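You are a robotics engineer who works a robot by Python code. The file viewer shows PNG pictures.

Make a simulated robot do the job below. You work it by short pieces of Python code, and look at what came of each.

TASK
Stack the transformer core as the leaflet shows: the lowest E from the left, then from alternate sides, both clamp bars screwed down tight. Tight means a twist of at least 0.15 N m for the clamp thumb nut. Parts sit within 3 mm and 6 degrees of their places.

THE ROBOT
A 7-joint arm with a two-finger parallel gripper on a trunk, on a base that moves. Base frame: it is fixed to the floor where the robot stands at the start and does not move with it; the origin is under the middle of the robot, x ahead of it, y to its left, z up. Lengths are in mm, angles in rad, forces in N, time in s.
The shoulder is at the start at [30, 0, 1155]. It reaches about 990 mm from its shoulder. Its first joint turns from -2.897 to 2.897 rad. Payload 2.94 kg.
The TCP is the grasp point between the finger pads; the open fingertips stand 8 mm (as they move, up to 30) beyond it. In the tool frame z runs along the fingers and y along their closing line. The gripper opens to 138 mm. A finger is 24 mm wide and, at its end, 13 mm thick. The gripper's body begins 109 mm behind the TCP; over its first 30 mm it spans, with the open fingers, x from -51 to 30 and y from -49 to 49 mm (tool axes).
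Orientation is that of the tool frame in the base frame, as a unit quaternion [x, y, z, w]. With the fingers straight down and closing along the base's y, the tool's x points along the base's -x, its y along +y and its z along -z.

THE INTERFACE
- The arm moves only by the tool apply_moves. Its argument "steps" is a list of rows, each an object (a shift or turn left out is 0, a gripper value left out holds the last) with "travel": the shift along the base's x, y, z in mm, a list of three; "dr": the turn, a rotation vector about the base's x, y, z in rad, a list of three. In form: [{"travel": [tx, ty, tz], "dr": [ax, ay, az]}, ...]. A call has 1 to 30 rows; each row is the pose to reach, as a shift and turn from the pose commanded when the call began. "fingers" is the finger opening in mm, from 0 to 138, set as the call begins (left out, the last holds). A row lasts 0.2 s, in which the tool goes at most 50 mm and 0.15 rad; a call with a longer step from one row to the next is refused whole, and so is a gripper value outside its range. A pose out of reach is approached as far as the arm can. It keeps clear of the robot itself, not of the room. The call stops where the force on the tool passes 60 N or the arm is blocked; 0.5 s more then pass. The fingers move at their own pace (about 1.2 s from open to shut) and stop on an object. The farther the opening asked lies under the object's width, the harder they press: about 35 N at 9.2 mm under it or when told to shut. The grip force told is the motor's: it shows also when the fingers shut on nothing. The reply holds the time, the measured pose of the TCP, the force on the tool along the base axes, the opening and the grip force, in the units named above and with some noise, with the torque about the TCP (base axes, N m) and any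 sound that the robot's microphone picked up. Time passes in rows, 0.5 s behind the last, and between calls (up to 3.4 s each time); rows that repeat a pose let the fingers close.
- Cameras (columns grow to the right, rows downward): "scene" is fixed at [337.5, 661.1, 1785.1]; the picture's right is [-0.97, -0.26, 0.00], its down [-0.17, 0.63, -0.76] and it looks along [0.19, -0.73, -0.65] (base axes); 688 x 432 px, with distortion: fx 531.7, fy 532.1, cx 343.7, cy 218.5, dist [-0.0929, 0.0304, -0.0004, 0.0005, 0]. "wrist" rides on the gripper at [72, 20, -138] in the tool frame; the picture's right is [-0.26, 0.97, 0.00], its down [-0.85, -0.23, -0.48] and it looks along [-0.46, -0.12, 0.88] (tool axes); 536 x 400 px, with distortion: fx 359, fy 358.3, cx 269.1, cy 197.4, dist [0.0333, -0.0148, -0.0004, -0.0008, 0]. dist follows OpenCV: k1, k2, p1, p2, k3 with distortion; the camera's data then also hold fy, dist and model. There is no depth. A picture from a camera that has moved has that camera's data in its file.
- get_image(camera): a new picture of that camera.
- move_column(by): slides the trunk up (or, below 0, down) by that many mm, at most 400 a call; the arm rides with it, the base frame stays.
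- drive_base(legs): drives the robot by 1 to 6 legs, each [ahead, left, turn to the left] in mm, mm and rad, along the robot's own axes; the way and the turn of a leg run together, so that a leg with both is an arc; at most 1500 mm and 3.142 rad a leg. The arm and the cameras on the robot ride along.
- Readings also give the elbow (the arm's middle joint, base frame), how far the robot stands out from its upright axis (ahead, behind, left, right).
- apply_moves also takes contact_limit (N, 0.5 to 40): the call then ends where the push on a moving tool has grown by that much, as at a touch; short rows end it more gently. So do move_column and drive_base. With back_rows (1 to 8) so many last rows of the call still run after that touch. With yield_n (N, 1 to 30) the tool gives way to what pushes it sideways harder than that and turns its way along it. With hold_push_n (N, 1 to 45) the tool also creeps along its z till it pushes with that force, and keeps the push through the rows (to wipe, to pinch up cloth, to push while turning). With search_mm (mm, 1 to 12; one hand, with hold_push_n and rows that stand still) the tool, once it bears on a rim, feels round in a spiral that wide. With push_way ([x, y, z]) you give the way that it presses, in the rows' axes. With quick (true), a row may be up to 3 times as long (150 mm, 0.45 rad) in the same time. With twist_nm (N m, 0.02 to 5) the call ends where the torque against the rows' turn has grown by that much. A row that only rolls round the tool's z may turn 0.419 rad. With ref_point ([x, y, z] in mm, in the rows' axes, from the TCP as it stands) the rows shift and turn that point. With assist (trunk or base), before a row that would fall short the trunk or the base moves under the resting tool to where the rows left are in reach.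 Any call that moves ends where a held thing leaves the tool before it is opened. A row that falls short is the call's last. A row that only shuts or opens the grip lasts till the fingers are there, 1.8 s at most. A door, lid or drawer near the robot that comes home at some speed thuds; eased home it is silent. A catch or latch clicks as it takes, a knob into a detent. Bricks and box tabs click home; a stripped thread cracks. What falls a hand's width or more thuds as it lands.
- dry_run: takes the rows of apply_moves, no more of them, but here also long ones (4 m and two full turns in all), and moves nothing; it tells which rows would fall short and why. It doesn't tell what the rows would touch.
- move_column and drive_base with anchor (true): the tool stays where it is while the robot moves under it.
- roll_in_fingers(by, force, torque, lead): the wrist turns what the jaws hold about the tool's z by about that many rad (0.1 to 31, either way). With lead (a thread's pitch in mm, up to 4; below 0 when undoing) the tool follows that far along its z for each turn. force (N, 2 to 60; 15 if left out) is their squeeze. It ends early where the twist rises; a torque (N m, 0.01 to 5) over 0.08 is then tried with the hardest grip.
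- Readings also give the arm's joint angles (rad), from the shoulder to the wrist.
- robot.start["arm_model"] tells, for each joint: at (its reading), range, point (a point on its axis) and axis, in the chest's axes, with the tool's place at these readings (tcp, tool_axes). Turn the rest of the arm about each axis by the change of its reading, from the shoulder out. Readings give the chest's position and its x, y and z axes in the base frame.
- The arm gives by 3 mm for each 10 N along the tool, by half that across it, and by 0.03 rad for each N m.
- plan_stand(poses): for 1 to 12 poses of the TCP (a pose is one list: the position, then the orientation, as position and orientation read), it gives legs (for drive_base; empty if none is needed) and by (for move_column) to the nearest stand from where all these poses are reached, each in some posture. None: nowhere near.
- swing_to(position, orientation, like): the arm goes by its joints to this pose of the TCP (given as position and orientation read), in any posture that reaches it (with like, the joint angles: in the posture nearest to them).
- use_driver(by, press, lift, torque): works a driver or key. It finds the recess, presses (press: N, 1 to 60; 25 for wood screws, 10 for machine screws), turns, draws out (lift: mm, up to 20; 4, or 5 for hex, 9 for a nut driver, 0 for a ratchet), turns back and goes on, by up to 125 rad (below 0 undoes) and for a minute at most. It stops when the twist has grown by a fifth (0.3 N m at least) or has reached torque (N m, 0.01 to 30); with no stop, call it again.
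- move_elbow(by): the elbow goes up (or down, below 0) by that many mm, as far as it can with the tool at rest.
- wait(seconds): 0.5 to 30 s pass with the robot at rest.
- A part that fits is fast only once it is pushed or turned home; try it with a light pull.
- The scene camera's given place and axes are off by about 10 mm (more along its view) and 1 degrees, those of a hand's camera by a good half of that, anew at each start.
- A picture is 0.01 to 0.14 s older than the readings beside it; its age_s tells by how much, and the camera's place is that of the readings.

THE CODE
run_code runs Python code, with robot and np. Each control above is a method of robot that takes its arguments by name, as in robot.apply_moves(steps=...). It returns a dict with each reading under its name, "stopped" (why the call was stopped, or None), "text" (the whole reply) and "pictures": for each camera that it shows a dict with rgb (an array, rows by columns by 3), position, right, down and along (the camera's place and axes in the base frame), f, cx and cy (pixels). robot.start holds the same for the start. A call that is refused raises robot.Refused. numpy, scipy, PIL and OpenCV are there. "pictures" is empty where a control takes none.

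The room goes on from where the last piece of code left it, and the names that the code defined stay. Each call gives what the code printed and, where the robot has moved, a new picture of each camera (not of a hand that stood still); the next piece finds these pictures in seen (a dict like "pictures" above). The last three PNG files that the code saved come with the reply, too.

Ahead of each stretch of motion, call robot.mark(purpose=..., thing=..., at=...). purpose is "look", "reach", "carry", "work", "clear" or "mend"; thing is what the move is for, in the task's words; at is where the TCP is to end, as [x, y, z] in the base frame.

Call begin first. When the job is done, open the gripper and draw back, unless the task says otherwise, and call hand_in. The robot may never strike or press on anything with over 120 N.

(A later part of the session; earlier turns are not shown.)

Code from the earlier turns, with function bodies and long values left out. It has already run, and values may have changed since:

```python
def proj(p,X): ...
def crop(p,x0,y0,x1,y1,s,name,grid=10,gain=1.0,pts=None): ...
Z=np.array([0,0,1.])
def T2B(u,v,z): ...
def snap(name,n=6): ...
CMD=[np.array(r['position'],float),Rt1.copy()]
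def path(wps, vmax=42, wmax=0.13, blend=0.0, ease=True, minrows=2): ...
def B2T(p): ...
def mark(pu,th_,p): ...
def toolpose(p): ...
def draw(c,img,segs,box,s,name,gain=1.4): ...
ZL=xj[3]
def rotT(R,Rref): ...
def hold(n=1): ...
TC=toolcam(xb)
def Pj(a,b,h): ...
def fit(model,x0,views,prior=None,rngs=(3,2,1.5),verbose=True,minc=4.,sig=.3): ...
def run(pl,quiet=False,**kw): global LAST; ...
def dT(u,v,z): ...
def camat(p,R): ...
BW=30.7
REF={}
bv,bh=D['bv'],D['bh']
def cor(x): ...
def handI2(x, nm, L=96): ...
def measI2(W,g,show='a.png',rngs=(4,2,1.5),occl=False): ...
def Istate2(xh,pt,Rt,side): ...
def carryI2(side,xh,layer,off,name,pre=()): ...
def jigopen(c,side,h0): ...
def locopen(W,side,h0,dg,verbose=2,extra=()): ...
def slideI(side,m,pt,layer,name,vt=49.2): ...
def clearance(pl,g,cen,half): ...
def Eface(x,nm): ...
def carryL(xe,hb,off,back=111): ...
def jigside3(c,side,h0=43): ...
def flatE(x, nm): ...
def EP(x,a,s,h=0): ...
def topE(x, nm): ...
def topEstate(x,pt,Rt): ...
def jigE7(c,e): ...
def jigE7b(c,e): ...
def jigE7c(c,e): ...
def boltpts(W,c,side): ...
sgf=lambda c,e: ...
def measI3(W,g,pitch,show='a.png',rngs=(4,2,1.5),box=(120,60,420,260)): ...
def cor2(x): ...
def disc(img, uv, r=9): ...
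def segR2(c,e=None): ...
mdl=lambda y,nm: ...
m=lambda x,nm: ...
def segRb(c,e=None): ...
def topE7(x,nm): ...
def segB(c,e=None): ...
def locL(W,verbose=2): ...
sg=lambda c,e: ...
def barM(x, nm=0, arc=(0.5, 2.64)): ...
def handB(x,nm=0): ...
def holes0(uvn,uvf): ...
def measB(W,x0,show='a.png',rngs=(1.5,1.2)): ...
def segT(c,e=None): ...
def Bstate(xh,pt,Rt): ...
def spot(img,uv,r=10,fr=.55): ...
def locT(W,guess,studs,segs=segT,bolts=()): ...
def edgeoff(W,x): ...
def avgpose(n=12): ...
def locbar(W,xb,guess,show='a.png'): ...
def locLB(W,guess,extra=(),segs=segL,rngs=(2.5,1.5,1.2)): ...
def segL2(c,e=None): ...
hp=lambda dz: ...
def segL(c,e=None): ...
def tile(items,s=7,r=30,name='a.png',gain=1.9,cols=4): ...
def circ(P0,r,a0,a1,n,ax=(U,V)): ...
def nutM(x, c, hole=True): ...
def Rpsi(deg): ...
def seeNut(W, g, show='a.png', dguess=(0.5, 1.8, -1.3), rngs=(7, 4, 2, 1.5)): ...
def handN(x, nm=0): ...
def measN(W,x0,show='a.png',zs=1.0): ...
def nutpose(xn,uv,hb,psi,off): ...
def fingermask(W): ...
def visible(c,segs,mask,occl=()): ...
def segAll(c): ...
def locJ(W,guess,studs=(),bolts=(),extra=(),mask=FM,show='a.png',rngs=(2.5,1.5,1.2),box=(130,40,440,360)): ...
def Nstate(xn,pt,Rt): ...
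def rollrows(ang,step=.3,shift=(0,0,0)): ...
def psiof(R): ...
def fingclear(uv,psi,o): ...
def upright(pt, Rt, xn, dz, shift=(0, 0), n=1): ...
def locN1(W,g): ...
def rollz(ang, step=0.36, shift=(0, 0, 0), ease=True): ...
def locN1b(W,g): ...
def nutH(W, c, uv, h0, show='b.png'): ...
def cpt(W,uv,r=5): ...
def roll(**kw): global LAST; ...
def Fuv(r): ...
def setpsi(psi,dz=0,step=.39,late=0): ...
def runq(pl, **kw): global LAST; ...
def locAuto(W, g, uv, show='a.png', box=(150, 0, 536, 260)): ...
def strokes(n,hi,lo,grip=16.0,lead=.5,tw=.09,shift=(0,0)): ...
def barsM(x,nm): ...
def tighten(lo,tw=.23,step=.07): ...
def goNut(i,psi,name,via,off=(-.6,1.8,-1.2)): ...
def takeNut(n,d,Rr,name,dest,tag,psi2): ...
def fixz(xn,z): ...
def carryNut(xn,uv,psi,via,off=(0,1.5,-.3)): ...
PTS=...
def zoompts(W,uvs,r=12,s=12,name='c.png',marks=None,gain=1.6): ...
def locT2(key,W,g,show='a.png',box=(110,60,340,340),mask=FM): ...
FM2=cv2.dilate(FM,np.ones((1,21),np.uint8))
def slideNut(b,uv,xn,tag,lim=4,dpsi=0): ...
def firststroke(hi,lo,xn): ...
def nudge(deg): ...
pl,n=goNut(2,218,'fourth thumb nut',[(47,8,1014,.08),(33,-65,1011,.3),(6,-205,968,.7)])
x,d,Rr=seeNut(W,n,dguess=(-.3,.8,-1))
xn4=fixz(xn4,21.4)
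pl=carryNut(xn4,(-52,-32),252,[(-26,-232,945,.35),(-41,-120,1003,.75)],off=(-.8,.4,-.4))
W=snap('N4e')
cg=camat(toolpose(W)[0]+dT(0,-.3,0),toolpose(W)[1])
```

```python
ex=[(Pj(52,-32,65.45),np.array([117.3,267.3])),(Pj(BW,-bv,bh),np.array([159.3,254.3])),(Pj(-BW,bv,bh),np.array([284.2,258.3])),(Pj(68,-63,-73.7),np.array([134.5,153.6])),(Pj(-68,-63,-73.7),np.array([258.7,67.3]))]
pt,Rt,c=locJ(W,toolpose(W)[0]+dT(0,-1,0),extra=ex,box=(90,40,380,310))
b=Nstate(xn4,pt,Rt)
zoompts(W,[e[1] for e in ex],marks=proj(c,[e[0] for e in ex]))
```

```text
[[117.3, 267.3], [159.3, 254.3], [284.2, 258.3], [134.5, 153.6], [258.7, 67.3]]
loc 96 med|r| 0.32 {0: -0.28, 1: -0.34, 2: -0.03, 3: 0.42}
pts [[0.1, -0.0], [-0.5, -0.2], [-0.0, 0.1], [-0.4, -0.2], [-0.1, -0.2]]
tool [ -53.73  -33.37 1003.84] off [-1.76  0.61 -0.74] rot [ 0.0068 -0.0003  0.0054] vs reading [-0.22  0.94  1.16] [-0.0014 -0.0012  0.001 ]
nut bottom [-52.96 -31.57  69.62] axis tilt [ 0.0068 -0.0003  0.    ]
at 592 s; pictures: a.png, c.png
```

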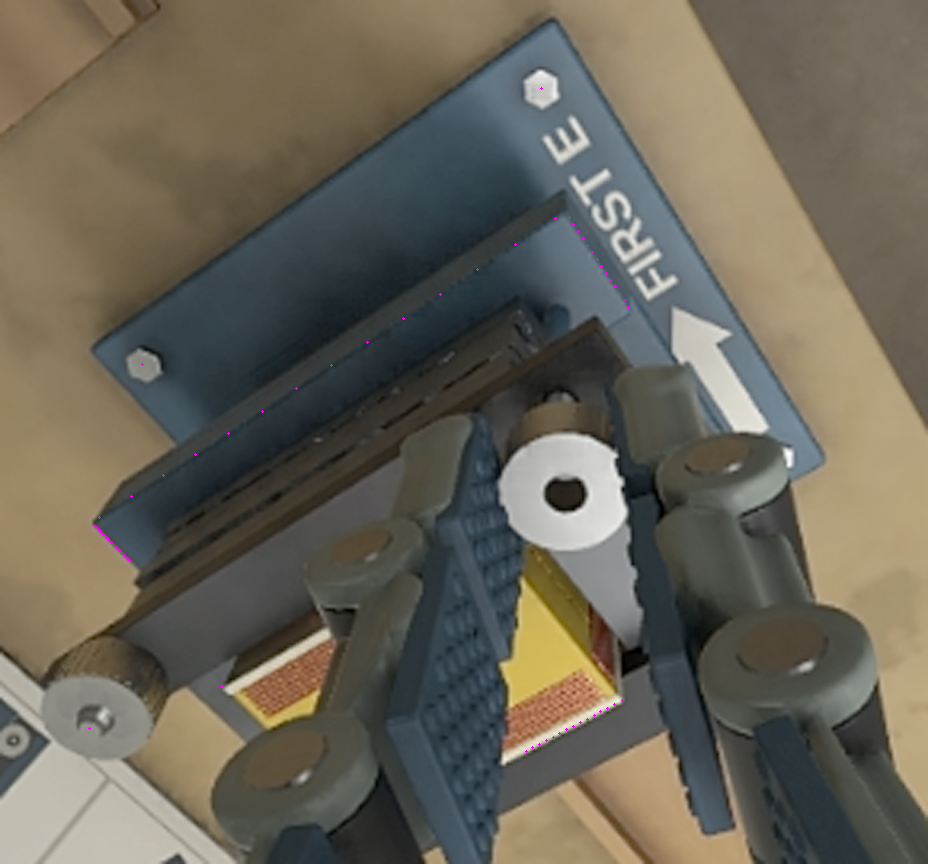

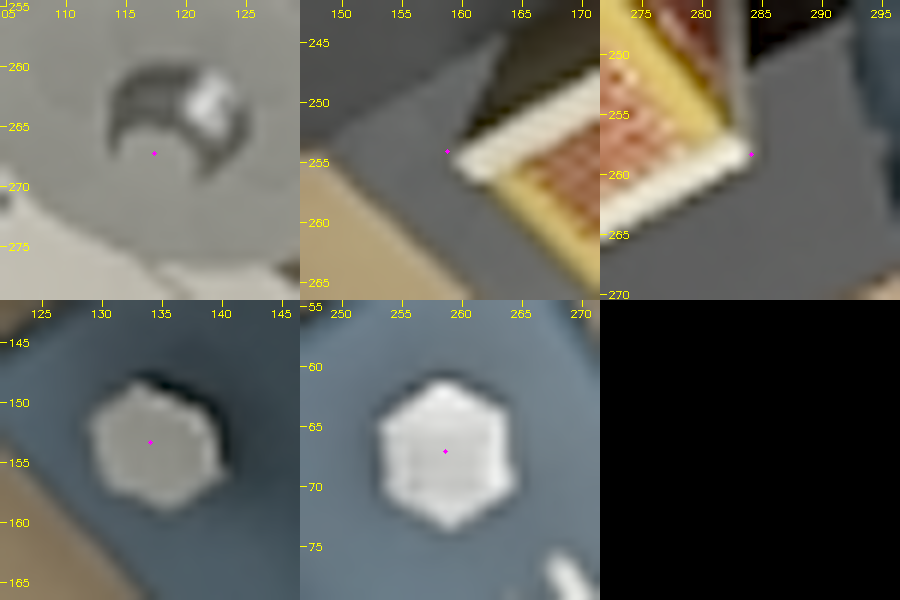

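```python
ex=[(Pj(52,-32,65.45),np.array([117.6,268.4])),(Pj(BW,-bv,bh),np.array([159.0,254.6])),(Pj(-BW,bv,bh),np.array([284.2,258.3])),(Pj(68,-63,-73.7),np.array([134.3,153.8])),(Pj(-68,-63,-73.7),np.array([258.7,67.3]))]
pt,Rt,c=locJ(W,toolpose(W)[0]+dT(0,-1,0),extra=ex,show=None)
b=Nstate(xn4,pt,Rt)
REF['nNR']=(W,c,[e[0] for e in ex])
W,mv=slideNut(b,(-52,-32),xn4,'N4f')
pt,Rt,c=locT2('nNR',W,pt+mv,box=(80,40,380,330))
b=Nstate(xn4,pt,Rt);xn=measN(W,xn4,show='b.png')
```

```text
[[117.6, 268.4], [159.0, 254.6], [284.2, 258.3], [134.3, 153.8], [258.7, 67.3]]
loc 97 med|r| 0.39 {0: -0.42, 1: -0.19, 2: 0.19, 3: 0.16}
pts [[-0.1, -0.5], [-0.2, -0.0], [0.1, 0.3], [-0.3, -0.2], [-0.3, -0.3]]
tool [ -53.86  -33.42 1003.58] off [-1.89  0.56 -1.  ] rot [ 0.008  -0.0009  0.0031] vs reading [-0.35  0.89  0.9 ] [-0.0001 -0.0018 -0.0014]
nut bottom [-53.07 -31.57  69.36] axis tilt [ 0.008  -0.0009  0.    ]
t 593.9 stop stopped in row 8: the force on the tool changed by as much as was asked; the commanded pose now lies on the row's line, as far along as the tool got cmd [-50.4 -33.4 991.5] read-cmd [-2.9 -0.8 -1.5] F [-0.5  0.2  0.3] tq [0.0, 0.0, -0.02] open 19.6 34.5 q [-0.27, 0.21, 0.19, 2.2, -0.05, 0.74, -0.75]
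["stopped in row 8: the force on the tool changed by as much as was asked; the commanded pose now lies on the row's line, as far along as the tool got"]
5 tracked
[[109.8, 285.0], [154.1, 270.5], [287.3, 274.5], [130.1, 160.0], [259.7, 69.6]]
loc 101 med|r| 0.21 {0: -0.21, 1: -0.06, 2: 0.11, 3: 0.33}
pts [[-0.3, -0.0], [-0.2, -0.2], [0.2, -0.1], [-0.2, -0.4], [0.1, -0.1]]
tool [-52.74 -33.62 988.42] off [-2.36 -0.23 -3.11] rot [ 0.0076 -0.0017  0.003 ] vs reading [-0.81  0.1  -1.22] [ 0.0007 -0.0017 -0.0005]
nut bottom [-51.91 -31.79  54.21] axis tilt [ 0.0076 -0.0017  0.    ]
h 50 med|r| 0.13 
nut in hand [-1.4280e+00 -1.2300e-01  2.1086e+01 -1.0000e-03  1.0002e+01]
at 594 s; pictures: scene, wrist, a.png, b.png
```

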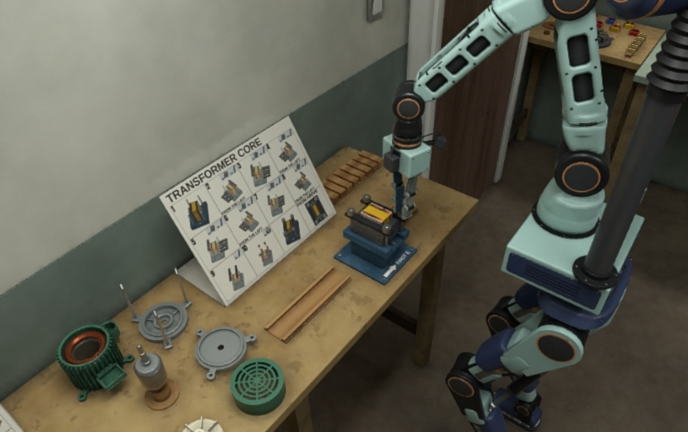

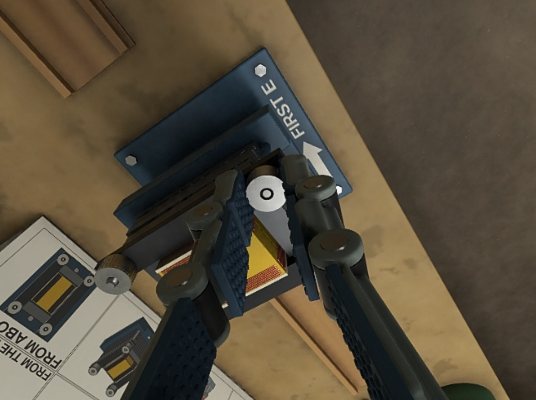

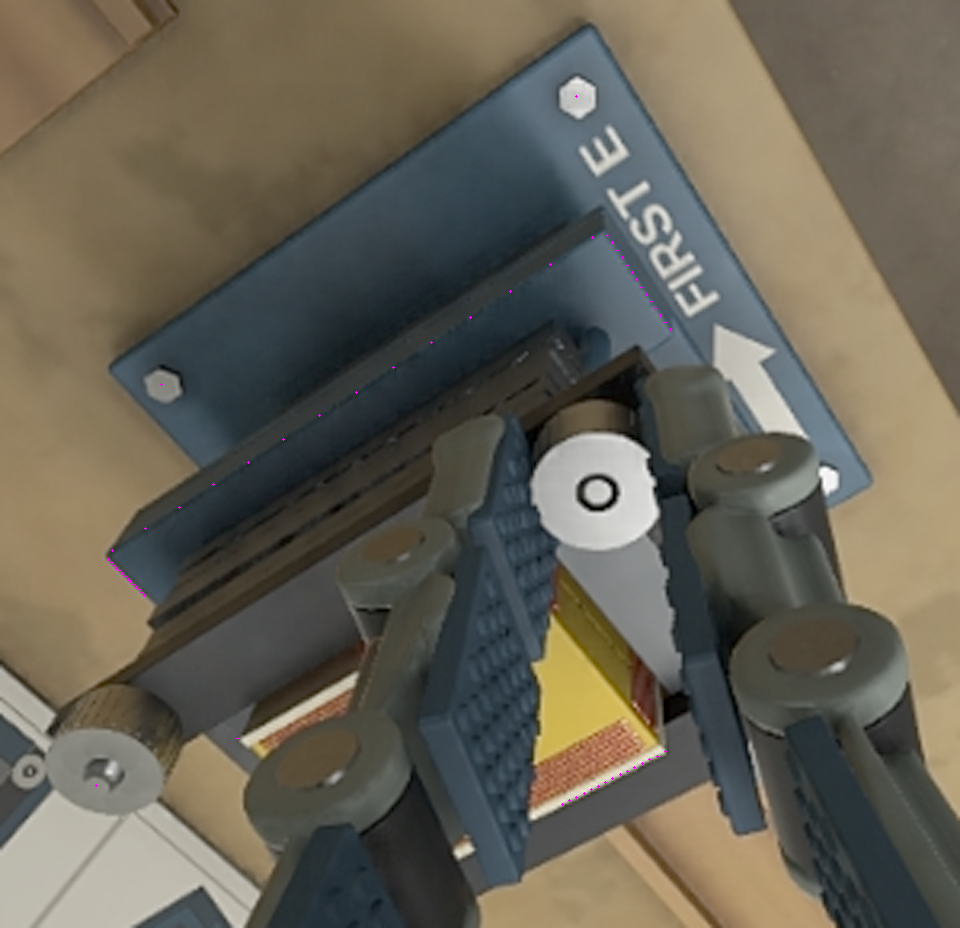

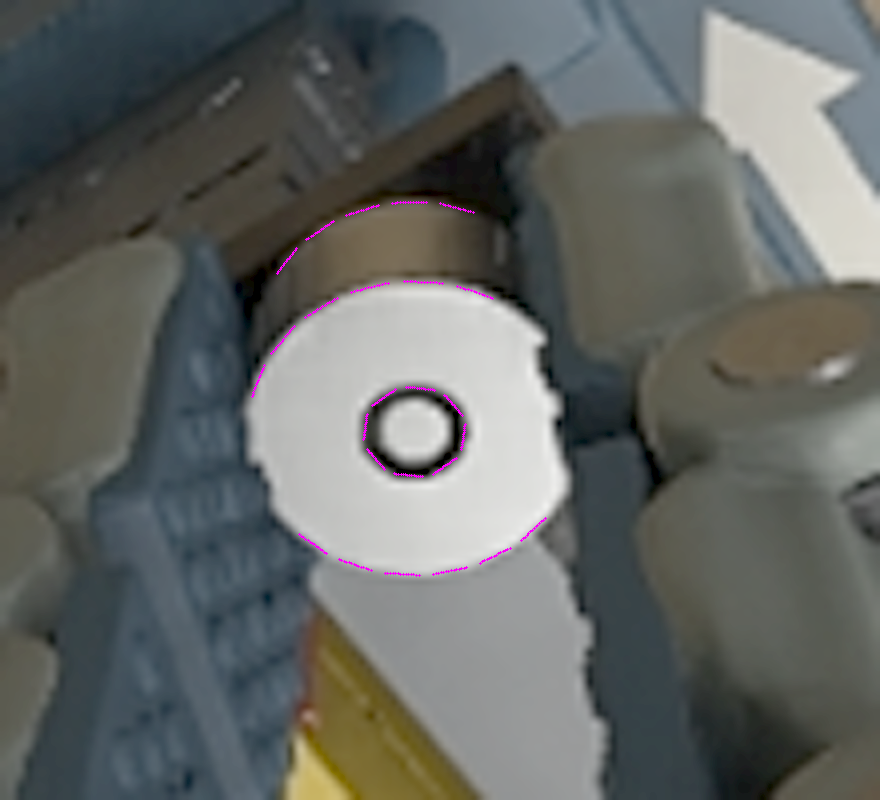

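```python
segs=[(Pj(-48,-40,h),Pj(-38,-40,h)) for h in np.arange(0,43,6.04)]+[(Pj(38,-40,h),Pj(48,-40,h)) for h in np.arange(0,43,6.04)]
draw(c,W['rgb'],segs,(205,130,285,190),14,'a.png',gain=2.4);draw(c,W['rgb'],segs,(110,195,190,255),14,'b.png',gain=2.4)
print(proj(c,Pj(0,-40,20)),proj(c,Pj(0,-41,20)))
```

```text
[[188.7983671  190.33626874]] [[187.76389086 189.15079644]]
at 594 s; pictures: a.png, b.png
```

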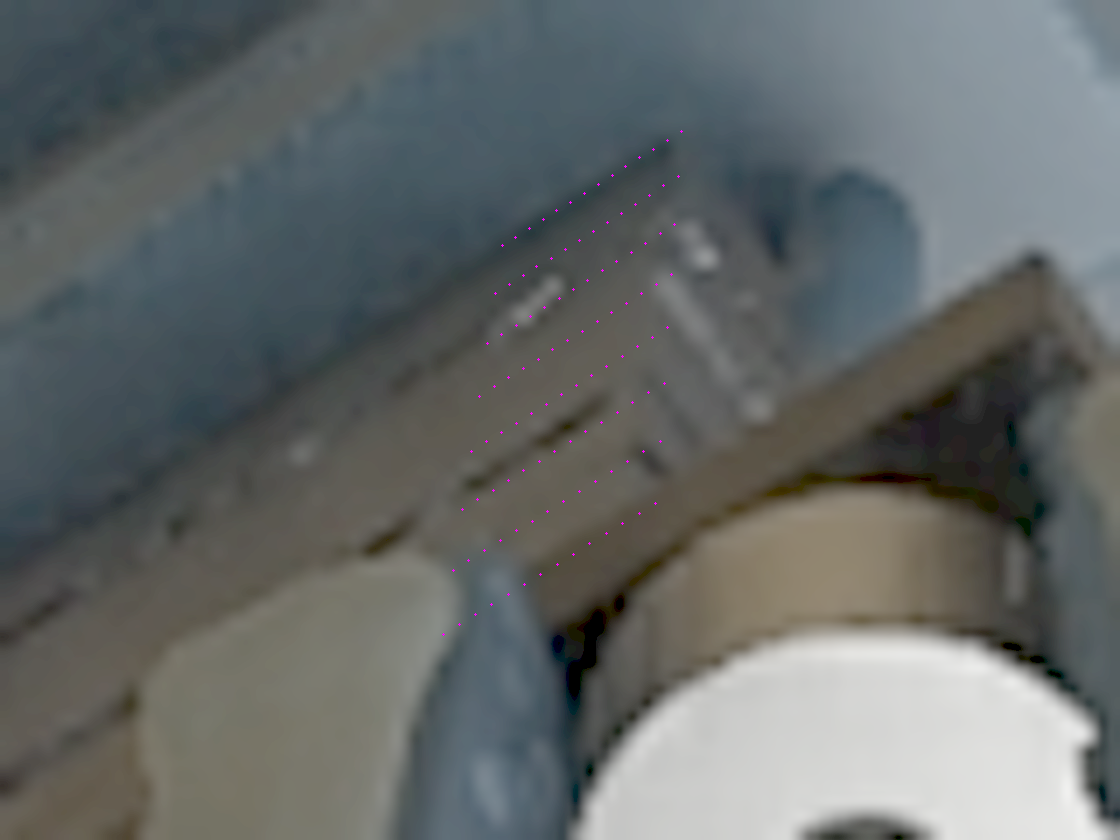

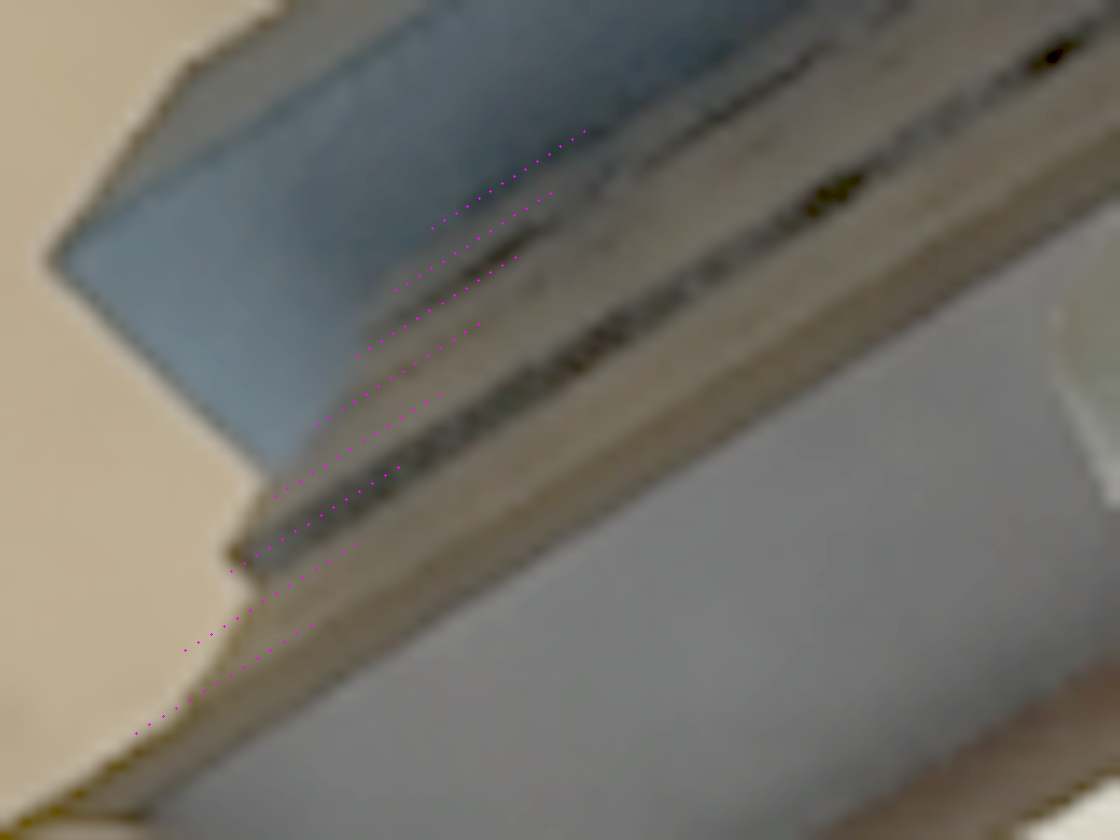

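```python
mark('work','fourth thumb nut, screwed down',Pj(-52,-32,84))
r=firststroke(252,169,xn4)
if not r['stopped']: r,tot=strokes(4,252,168,lead=.8)
W=snap('N4g')
pt,Rt,c=locT2('nNR',W,toolpose(W)[0]+dT(-.5,0,0),mask=FM2,box=(80,40,380,330))
x=nutH(W,c,np.array([-52,-32]),65);print('tips h',B2T(pt)[2]-ZL-31.4,'stud in tool',(Rt.T@(Pj(-52,-32,60)-pt)).round(2),rotT(Rt,Rpsi(psiof(Rt))))
```

```text
first [-2.3 -1.  -0.4] [0.01, 0.03, 0.02] None
0 t 598.7 F [0.1 0.1 2.6] tq [0.0, 0.02, 0.02] open 18.5 8.2 psi 168 z 990.5  
1 t 602.2 F [ 1.7 -2.1 -0.5] tq [-0.04, 0.0, 0.0] open 18.6 7.3 psi 168 z 987.8  
2 t 605.7 F [-0.1  0.3 -0.1] tq [0.01, 0.0, 0.03] open 19.0 7.1 psi 168 z 988.0  
3 t 609.5 F [ 0.6 -0.8 -0.6] tq [0.02, -0.01, 0.01] open 19.1 7.8 psi 168 z 988.4  
5 tracked
[[110.0, 284.0], [154.4, 269.3], [288.8, 273.6], [131.0, 159.1], [260.8, 68.1]]
loc 98 med|r| 0.26 {0: -0.24, 1: -0.25, 2: 0.15, 3: 0.43}
pts [[-0.3, -0.1], [-0.2, -0.1], [-0.1, -0.2], [-0.2, -0.3], [-0.1, -0.2]]
tool [-51.62 -32.44 987.65] off [-1.54 -0.05 -2.64] rot [ 0.0038 -0.0037 -0.0004] vs reading [ 0.51  1.08 -1.07] [ 0.001  -0.0026  0.0002]
n 36 med|r| 0.07 
nut top [-52.05 -31.99  65.25]
tips h 55.322922115878306 stud in tool [-0.17  0.56 26.72] [ 0.0038 -0.0037 -0.    ]
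at 612 s; pictures: scene, wrist, a.png, b.png
```

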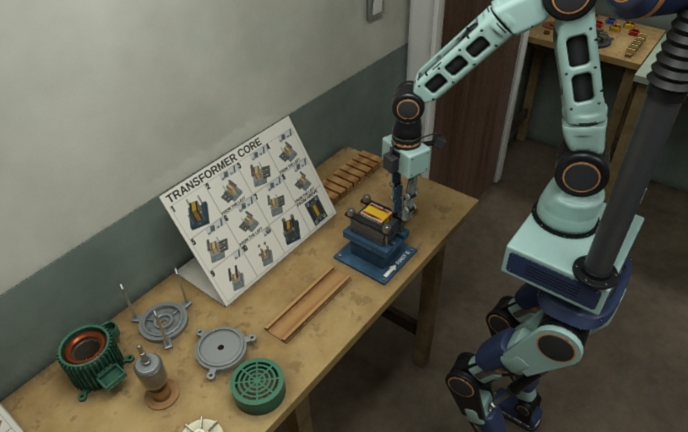

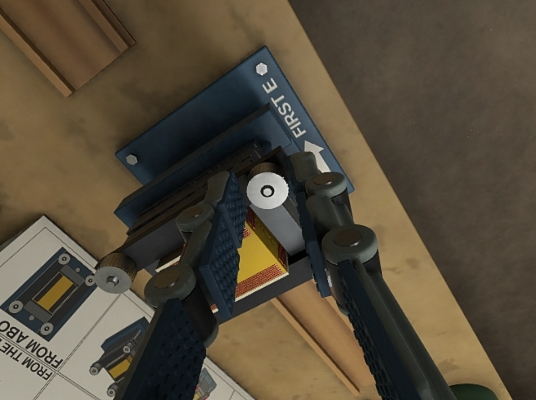

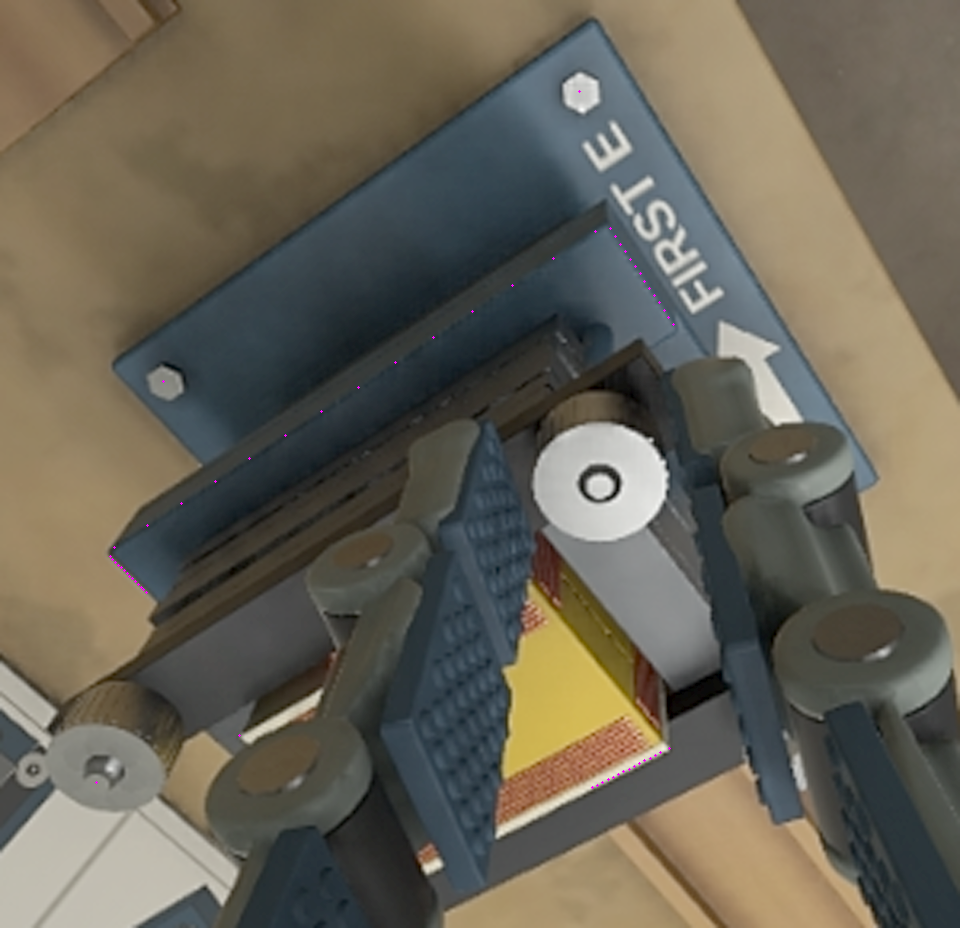

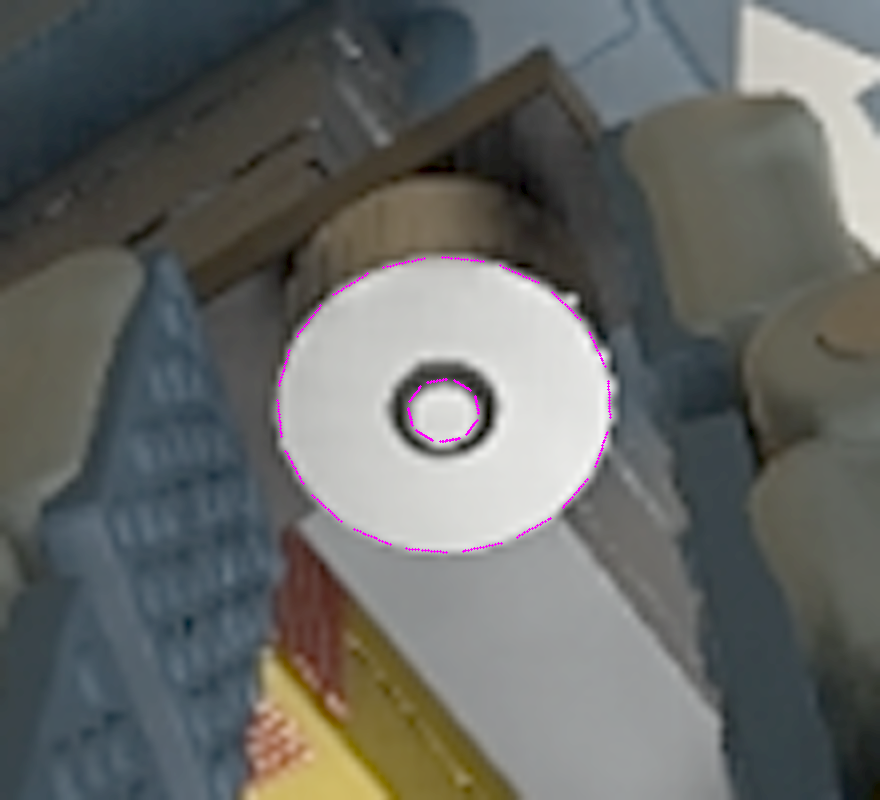

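```python
r,tot=strokes(14,252,168,lead=.85,shift=(-.3,0));print(tot+83+4*84)
W=snap('N4h')
crop(W,200,130,340,260,7,'a.png',gain=1.6)
```

```text
0 t 614.1 F [-0.3 -0.1  0.3] tq [-0.01, -0.02, 0.02] open 18.6 9.0 psi 168 z 988.2  
1 t 617.4 F [0.4 0.3 0.6] tq [-0.02, -0.03, 0.05] open 19.4 8.9 psi 168 z 988.5  
2 t 620.9 F [ 0.4  0.7 -0.2] tq [0.01, 0.03, 0.04] open 19.7 11.2 psi 168 z 987.3  
3 t 624.2 F [-2.7 -3.1  0.2] tq [-0.01, 0.1, 0.01] open 19.9 11.2 psi 168 z 988.1  
4 t 627.6 F [2.  0.6 0.3] tq [-0.04, -0.07, 0.05] open 20.1 13.0 psi 168 z 987.1  
5 t 631.1 F [ 0.5  0.4 -0.1] tq [-0.01, 0.0, 0.02] open 18.7 7.0 psi 168 z 987.9  
6 t 634.5 F [-0.4  0.   0.4] tq [0.03, 0.01, 0.0] open 18.8 7.3 psi 168 z 986.0  
7 t 637.8 F [ 0.3 -1.1 -0.4] tq [0.02, 0.03, 0.05] open 19.2 8.2 psi 168 z 986.0  
8 t 641.1 F [-2.8 -1.5  0.8] tq [-0.01, 0.07, 0.01] open 19.4 11.6 psi 168 z 984.8  
9 t 644.5 F [-1.6  3.6  0.1] tq [0.08, 0.07, 0.03] open 20.0 11.7 psi 168 z 985.6  
10 t 647.9 F [ 0.  -0.3 -0.3] tq [0.01, 0.05, -0.06] open 18.9 9.5 psi 188 z 986.4 stopped in row 5: the torque grew by the amount asked; the commanded pose is now the measured one 
1323.0897678876493
at 648 s; pictures: scene, wrist, a.png
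```

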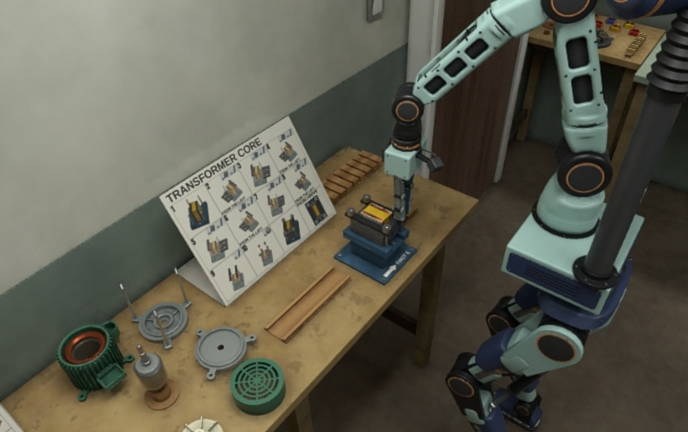

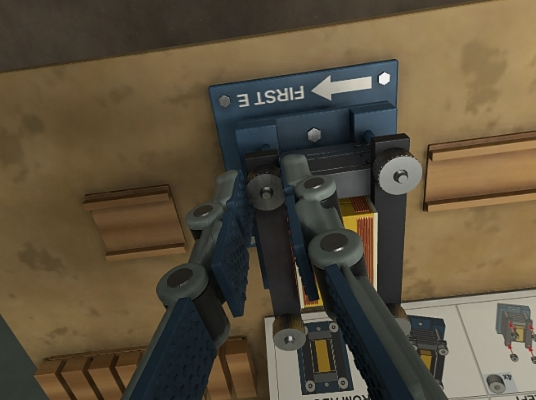

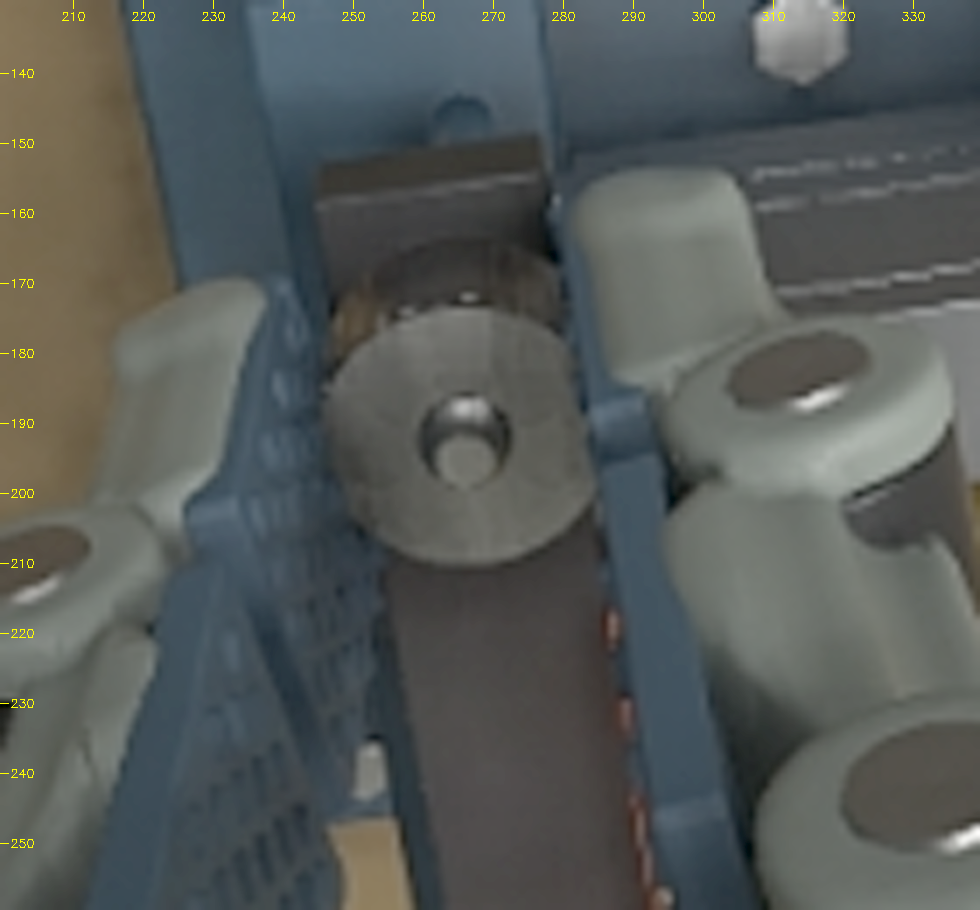

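```python
r=runq(hold(1)+setpsi(238),fingers=27)
pl=hold(2)+setpsi(238-38,step=.08)
r=runq(pl+[pl[-1]],fingers=5,twist_nm=.34);print(r['text'],psiof(CMD[1]))
```

```text
clock: 654.7
position: [486.2, -299.6, 986.3]
orientation: [0.012, 1.0, -0.001, 0.001]
wrist_force: [-0.8, 0.3, 0.3]
torque: [0.01, 0.06, 0.03]
opening: 19.0
gripper_force: 34.9
joint angles: [-0.379, 0.213, 0.086, 2.201, -0.03, 0.726, 0.122]
elbow: [228.6, -320.7, 1493.7]
joints allow a turn about the tool's z of: [4.014, -4.189]
trunk travel left (down, up): [-372.0, 82.0]
robot x, y, heading: [87.8, -310.4, -0.385]
stands out: [414.0, 283.0, 283.0, 283.0]
chest position: [90.5, -313.4, 1151.5]
chest axes: [[0.9262, -0.377, 0.0], [0.377, 0.9262, 0.0], [0.0, 0.0, 1.0]]
stopped in row 12: the torque grew by the amount asked; the commanded pose is now the measured one 201.35368201525347
at 655 s; pictures: scene, wrist
```

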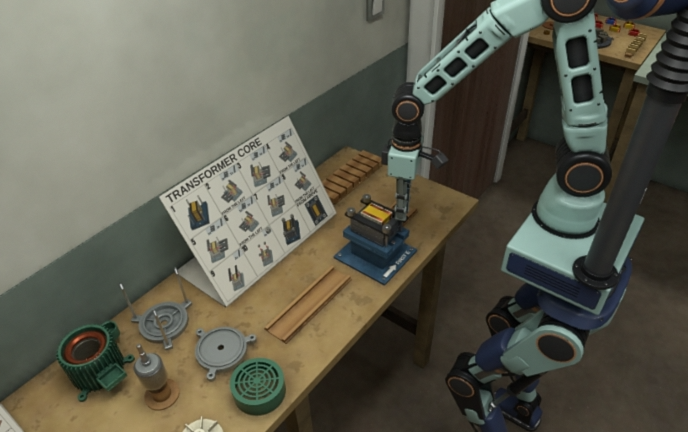

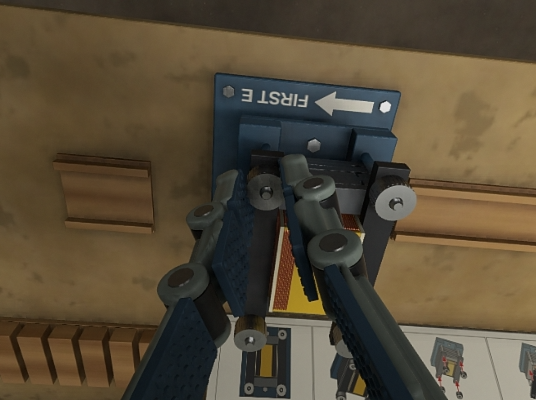

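```python
W=snap('N4i')
cg=camat(toolpose(W)[0]+dT(0,1,-.5),toolpose(W)[1])
ex=[(Pj(-52,-32,65.45),np.array([265.7,195.3])),(Pj(-52,32,65.45),np.array([398.5,205.8])),(Pj(-68,-63,-73.7),np.array([229,91.5])),(Pj(52,-32,65.45),np.array([250,343.5]))]
pt,Rt,c=locJ(W,toolpose(W)[0]+dT(0,1,-.5),extra=ex,bolts=[(-68,63)],show=None)
zoompts(W,[e[1] for e in ex],marks=proj(c,[e[0] for e in ex]))
print('tips h',B2T(pt)[2]-ZL-31.4)
for uv in[(-52,-32),(-52,32),(52,-32)]: nutH(W,c,np.array(uv),62.3,show=None)
```

```text
spot r 5.42; [[265.7, 195.3], [398.5, 205.8], [229.0, 91.5], [250.0, 343.5], [384.9, 106.6]]
loc 72 med|r| 0.13 {0: -0.11, 1: -0.54, 2: 0.08, 3: 0.36, 4: 0.01}
pts [[0.5, -0.5], [-1.0, 0.1], [-0.2, -0.5], [-0.2, 0.7], [0.2, -0.1]]
tool [-53.03 -32.23 985.3 ] off [-2.22  0.22 -3.01] rot [-0.0044 -0.0038 -0.0026] vs reading [-1.98  1.06  1.44] [-0.0046 -0.0004 -0.001 ]
tips h 52.96530569860736
n 31 med|r| 0.15 
nut top [-51.99 -32.1   62.61]
n 36 med|r| 0.08 
nut top [-51.95  31.93  62.42]
n 35 med|r| 0.12 
nut top [ 52.   -32.08  62.56]
at 655 s; pictures: c.png
```

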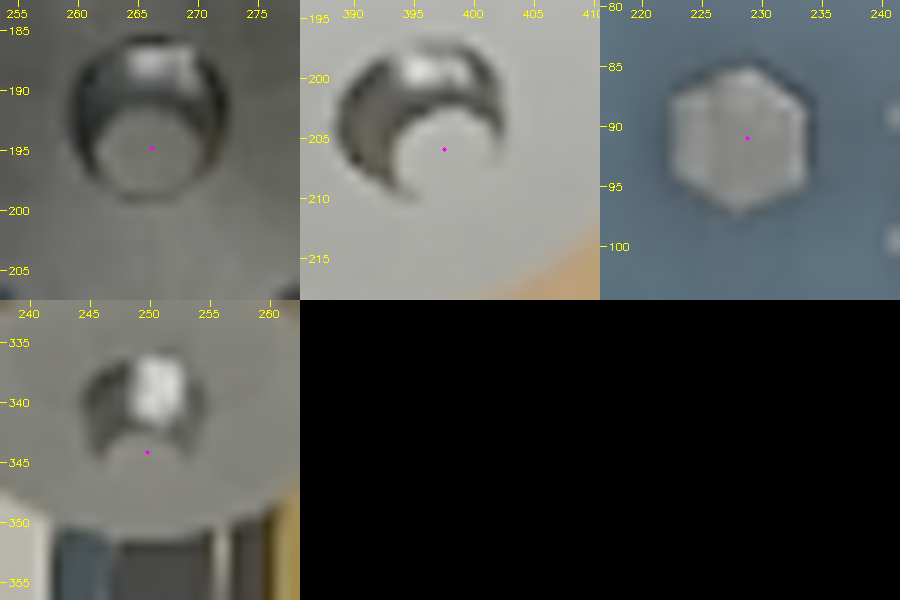

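```python
def hop(dv_,psi):
    c0=B2T(CMD[0]);t=c0+np.array(dv_);sv=CMD[0].copy();p0=psiof(CMD[1]);Rm=lambda s:Rpsi(p0+(psi-p0)*s)
    pre=hold(1)+[(CMD[0]+Z*4,CMD[1]),(CMD[0]+Z*18,CMD[1])];CMD[0]=pre[-1][0]
    mid=path([(T2B(*(c0+.15*(t-c0)+[0,0,24])),Rm(.15)),(T2B(*(c0+.85*(t-c0)+[0,0,24])),Rm(.85)),(T2B(t[0],t[1],t[2]+18),Rm(1))],blend=1,vmax=24);CMD[0]=sv
    return pre+mid+[(T2B(t[0],t[1],t[2]+z),Rm(1)) for z in(12,5,1,0)]
pl=hop((.2,64,.8),172);print(np.array([np.r_[B2T(p[0]),psiof(p[1])] for p in pl]).round(0).tolist())
mark('reach','second thumb nut, to check its twist',Pj(-52,32,85))
r=run(pl,fingers=34)
W=snap('C2a')
cg=camat(toolpose(W)[0]+dT(0,1,-.5),toolpose(W)[1])
xx=fit(lambda x,nm:circ(np.array(x[:3]),10,0,2*np.pi,18,(np.array([1,0,0]),np.array([0,1,0]))),[-.6,-.4,22.5],[('n',TC,W['f32'])],rngs=(5,3,1.5),minc=2,prior=lambda x:np.r_[(x[2]-22.5)/1.]);print('nut in tool',xx.round(2))
draw(TC,W['rgb'],circ(np.array(xx[:3]),10,0,2*np.pi,18,(np.array([1,0,0]),np.array([0,1,0]))),(200,130,340,260),7,'a.png',gain=1.6)
```

```text
[[-51.0, -32.0, 988.0, 201.0], [-51.0, -32.0, 992.0, 201.0], [-51.0, -32.0, 1006.0, 201.0], [-51.0, -25.0, 1012.0, 198.0], [-51.0, -13.0, 1013.0, 192.0], [-51.0, 2.0, 1013.0, 186.0], [-51.0, 16.0, 1013.0, 179.0], [-51.0, 27.0, 1011.0, 174.0], [-51.0, 32.0, 1007.0, 172.0], [-51.0, 32.0, 1001.0, 172.0], [-51.0, 32.0, 994.0, 172.0], [-51.0, 32.0, 990.0, 172.0], [-51.0, 32.0, 989.0, 172.0]]
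t 657.8 stop None cmd [-50.6  31.6 989.1] read-cmd [-2.5 -1.5 -2.7] F [-0.6  0.4 -0.7] tq [0.0, 0.0, 0.03] open 33.9 0.1 q [-0.54, 0.28, 0.07, 2.09, -0.04, 0.76, 0.78]
n 36 med|r| 0.07 
nut in tool [-0.71 -0.07 22.48]
at 658 s; pictures: scene, wrist, a.png
```

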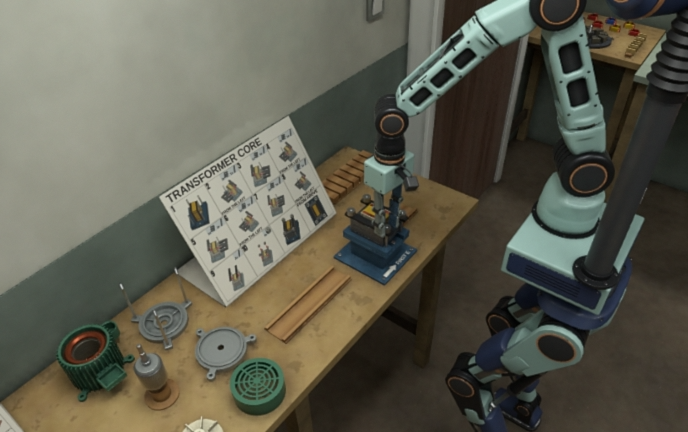

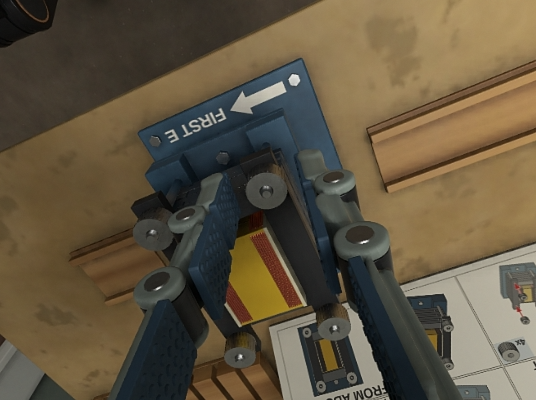

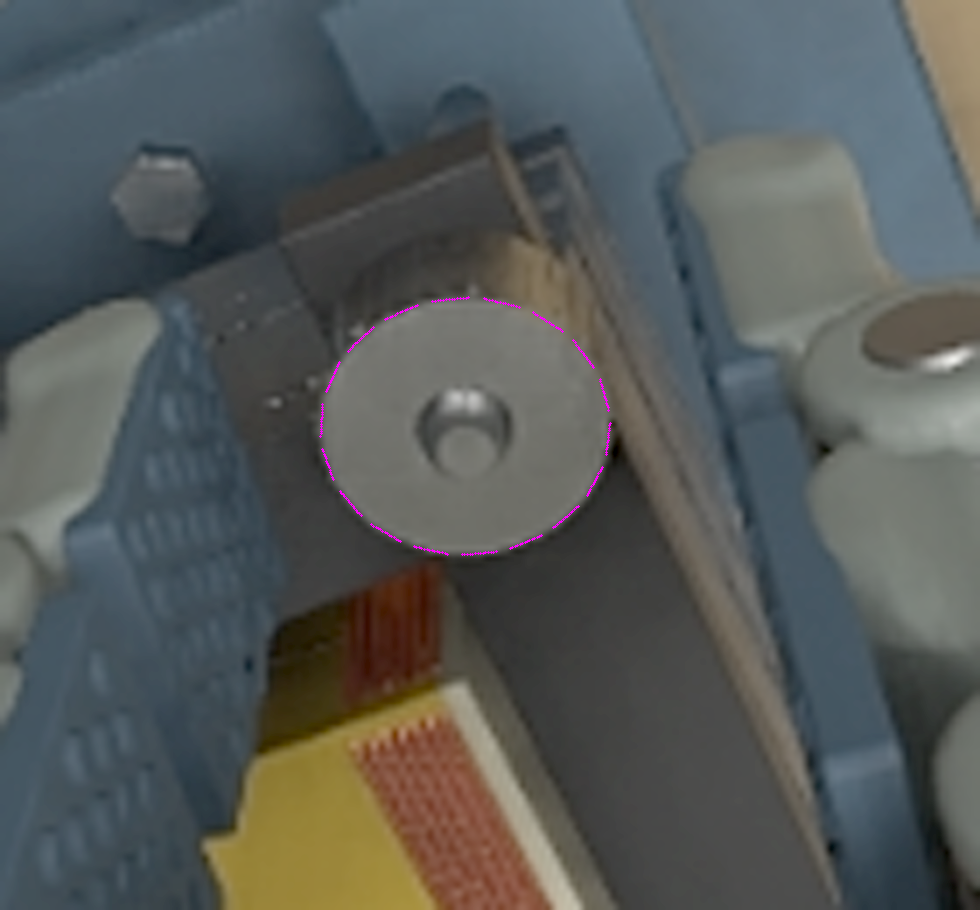

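```python
mark('work','second thumb nut, twist checked',Pj(-52,32,85))
pl=hold(3)+setpsi(psiof(CMD[1])-6,step=.05)
r=runq(pl+[pl[-1]],fingers=5);print(r['text'])
```

```text
clock: 659.7
position: [510.1, -241.1, 986.2]
orientation: [0.311, 0.95, -0.002, 0.002]
wrist_force: [0.6, -0.7, 0.2]
torque: [0.0, 0.03, 0.19]
opening: 19.8
gripper_force: 34.5
joint angles: [-0.559, 0.286, 0.051, 2.093, -0.028, 0.761, 0.873]
elbow: [250.6, -301.4, 1486.0]
joints allow a turn about the tool's z of: [3.142, -4.887]
trunk travel left (down, up): [-372.0, 82.0]
robot x, y, heading: [87.8, -310.4, -0.385]
stands out: [414.0, 283.0, 285.0, 283.0]
chest position: [90.5, -313.4, 1151.5]
chest axes: [[0.9262, -0.377, 0.0], [0.377, 0.9262, 0.0], [0.0, 0.0, 1.0]]
at 660 s; pictures: scene, wrist
```

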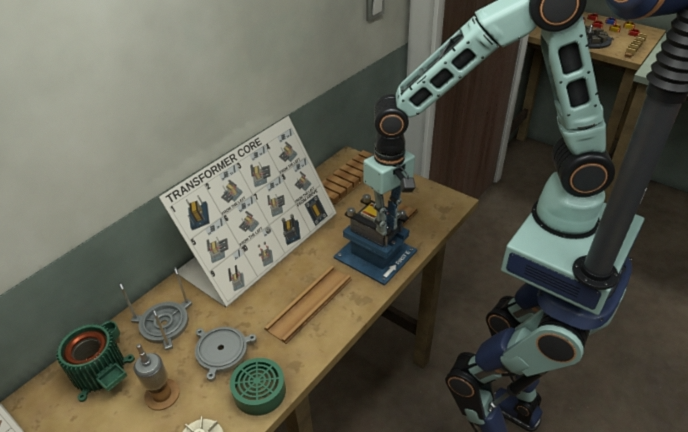

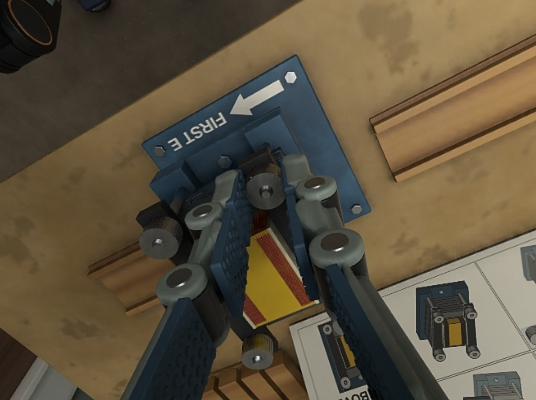

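```python
r=nudge(10)
```

```text
t 660.8 psi 156.4 tq [0.03, -0.02, 0.15] F [ 0.4 -1.6 -0.2] 19.8 34.2 None
at 661 s; pictures: scene, wrist
```

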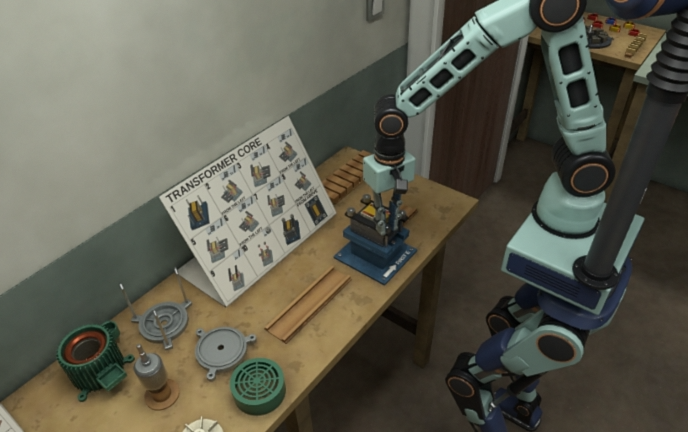

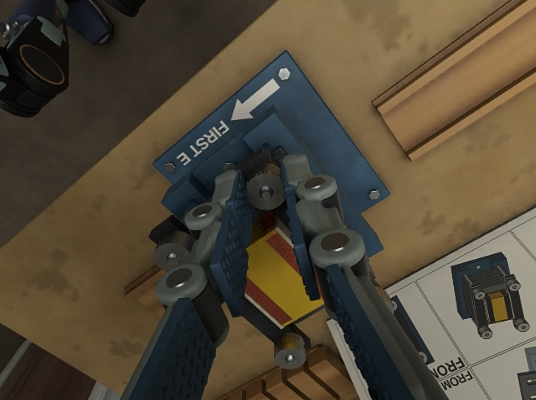

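```python
Wa=snap('C2b')
pl=setpsi(112,step=.06)
r=runq(pl,fingers=5,twist_nm=.14);print(r['text'],psiof(CMD[1]))
Wb=snap('C2c')
tile([('C2a',(266,188)),('C2b',(266,188)),('C2c',(266,188))],s=8,r=28,name='c.png',cols=3)
```

```text
clock: 663.4
position: [509.9, -241.0, 986.0]
orientation: [0.618, 0.786, -0.003, 0.0]
wrist_force: [0.5, 0.0, 1.0]
torque: [-0.03, -0.02, -0.12]
opening: 18.8
gripper_force: 35.3
joint angles: [-0.665, 0.288, -0.072, 2.089, 0.024, 0.766, 1.525]
elbow: [250.4, -292.1, 1484.7]
joints allow a turn about the tool's z of: [2.443, -5.585]
trunk travel left (down, up): [-372.0, 82.0]
robot x, y, heading: [87.8, -310.4, -0.385]
stands out: [418.0, 283.0, 319.0, 283.0]
chest position: [90.5, -313.4, 1151.5]
chest axes: [[0.9262, -0.377, 0.0], [0.377, 0.9262, 0.0], [0.0, 0.0, 1.0]]
stopped in row 10: the torque grew by the amount asked; the commanded pose is now the measured one 126.37602622370417
at 663 s; pictures: scene, wrist, c.png
```

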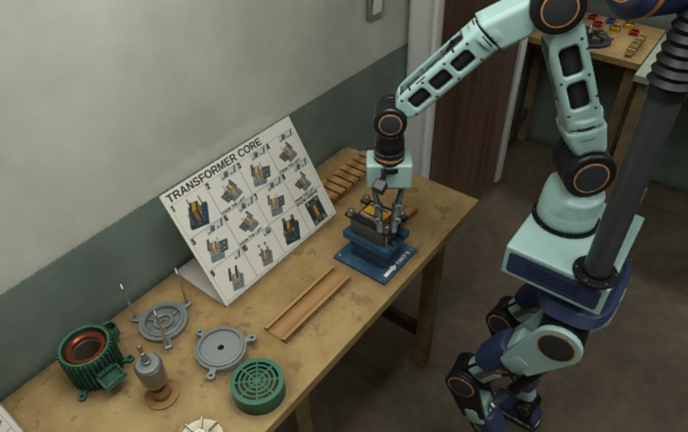

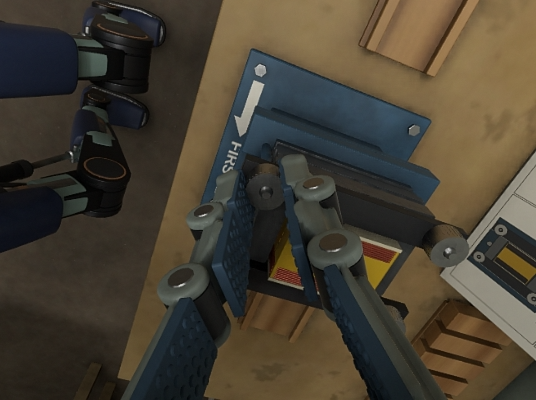

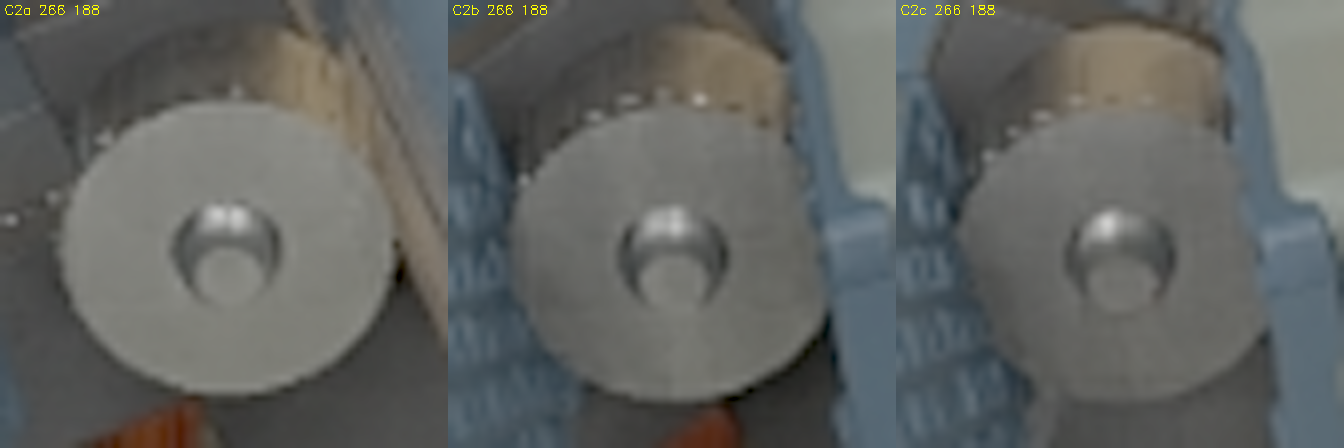

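```python
r=nudge(4.5)
print(r['text'])
```

```text
t 664.1 psi 122.7 tq [0.01, 0.01, 0.38] F [ 0.  -0.1  0.1] 18.8 35.5 None
clock: 664.1
position: [509.9, -240.9, 986.0]
orientation: [0.643, 0.766, -0.002, 0.001]
wrist_force: [0.0, -0.1, 0.1]
torque: [0.01, 0.01, 0.38]
opening: 18.8
gripper_force: 35.5
joint angles: [-0.675, 0.29, -0.084, 2.089, 0.03, 0.766, 1.587]
elbow: [248.5, -290.5, 1485.7]
joints allow a turn about the tool's z of: [2.269, -5.585]
trunk travel left (down, up): [-372.0, 82.0]
robot x, y, heading: [87.8, -310.4, -0.385]
stands out: [418.0, 283.0, 320.0, 283.0]
chest position: [90.5, -313.4, 1151.5]
chest axes: [[0.9262, -0.377, 0.0], [0.377, 0.9262, 0.0], [0.0, 0.0, 1.0]]
at 664 s; pictures: scene, wrist
```

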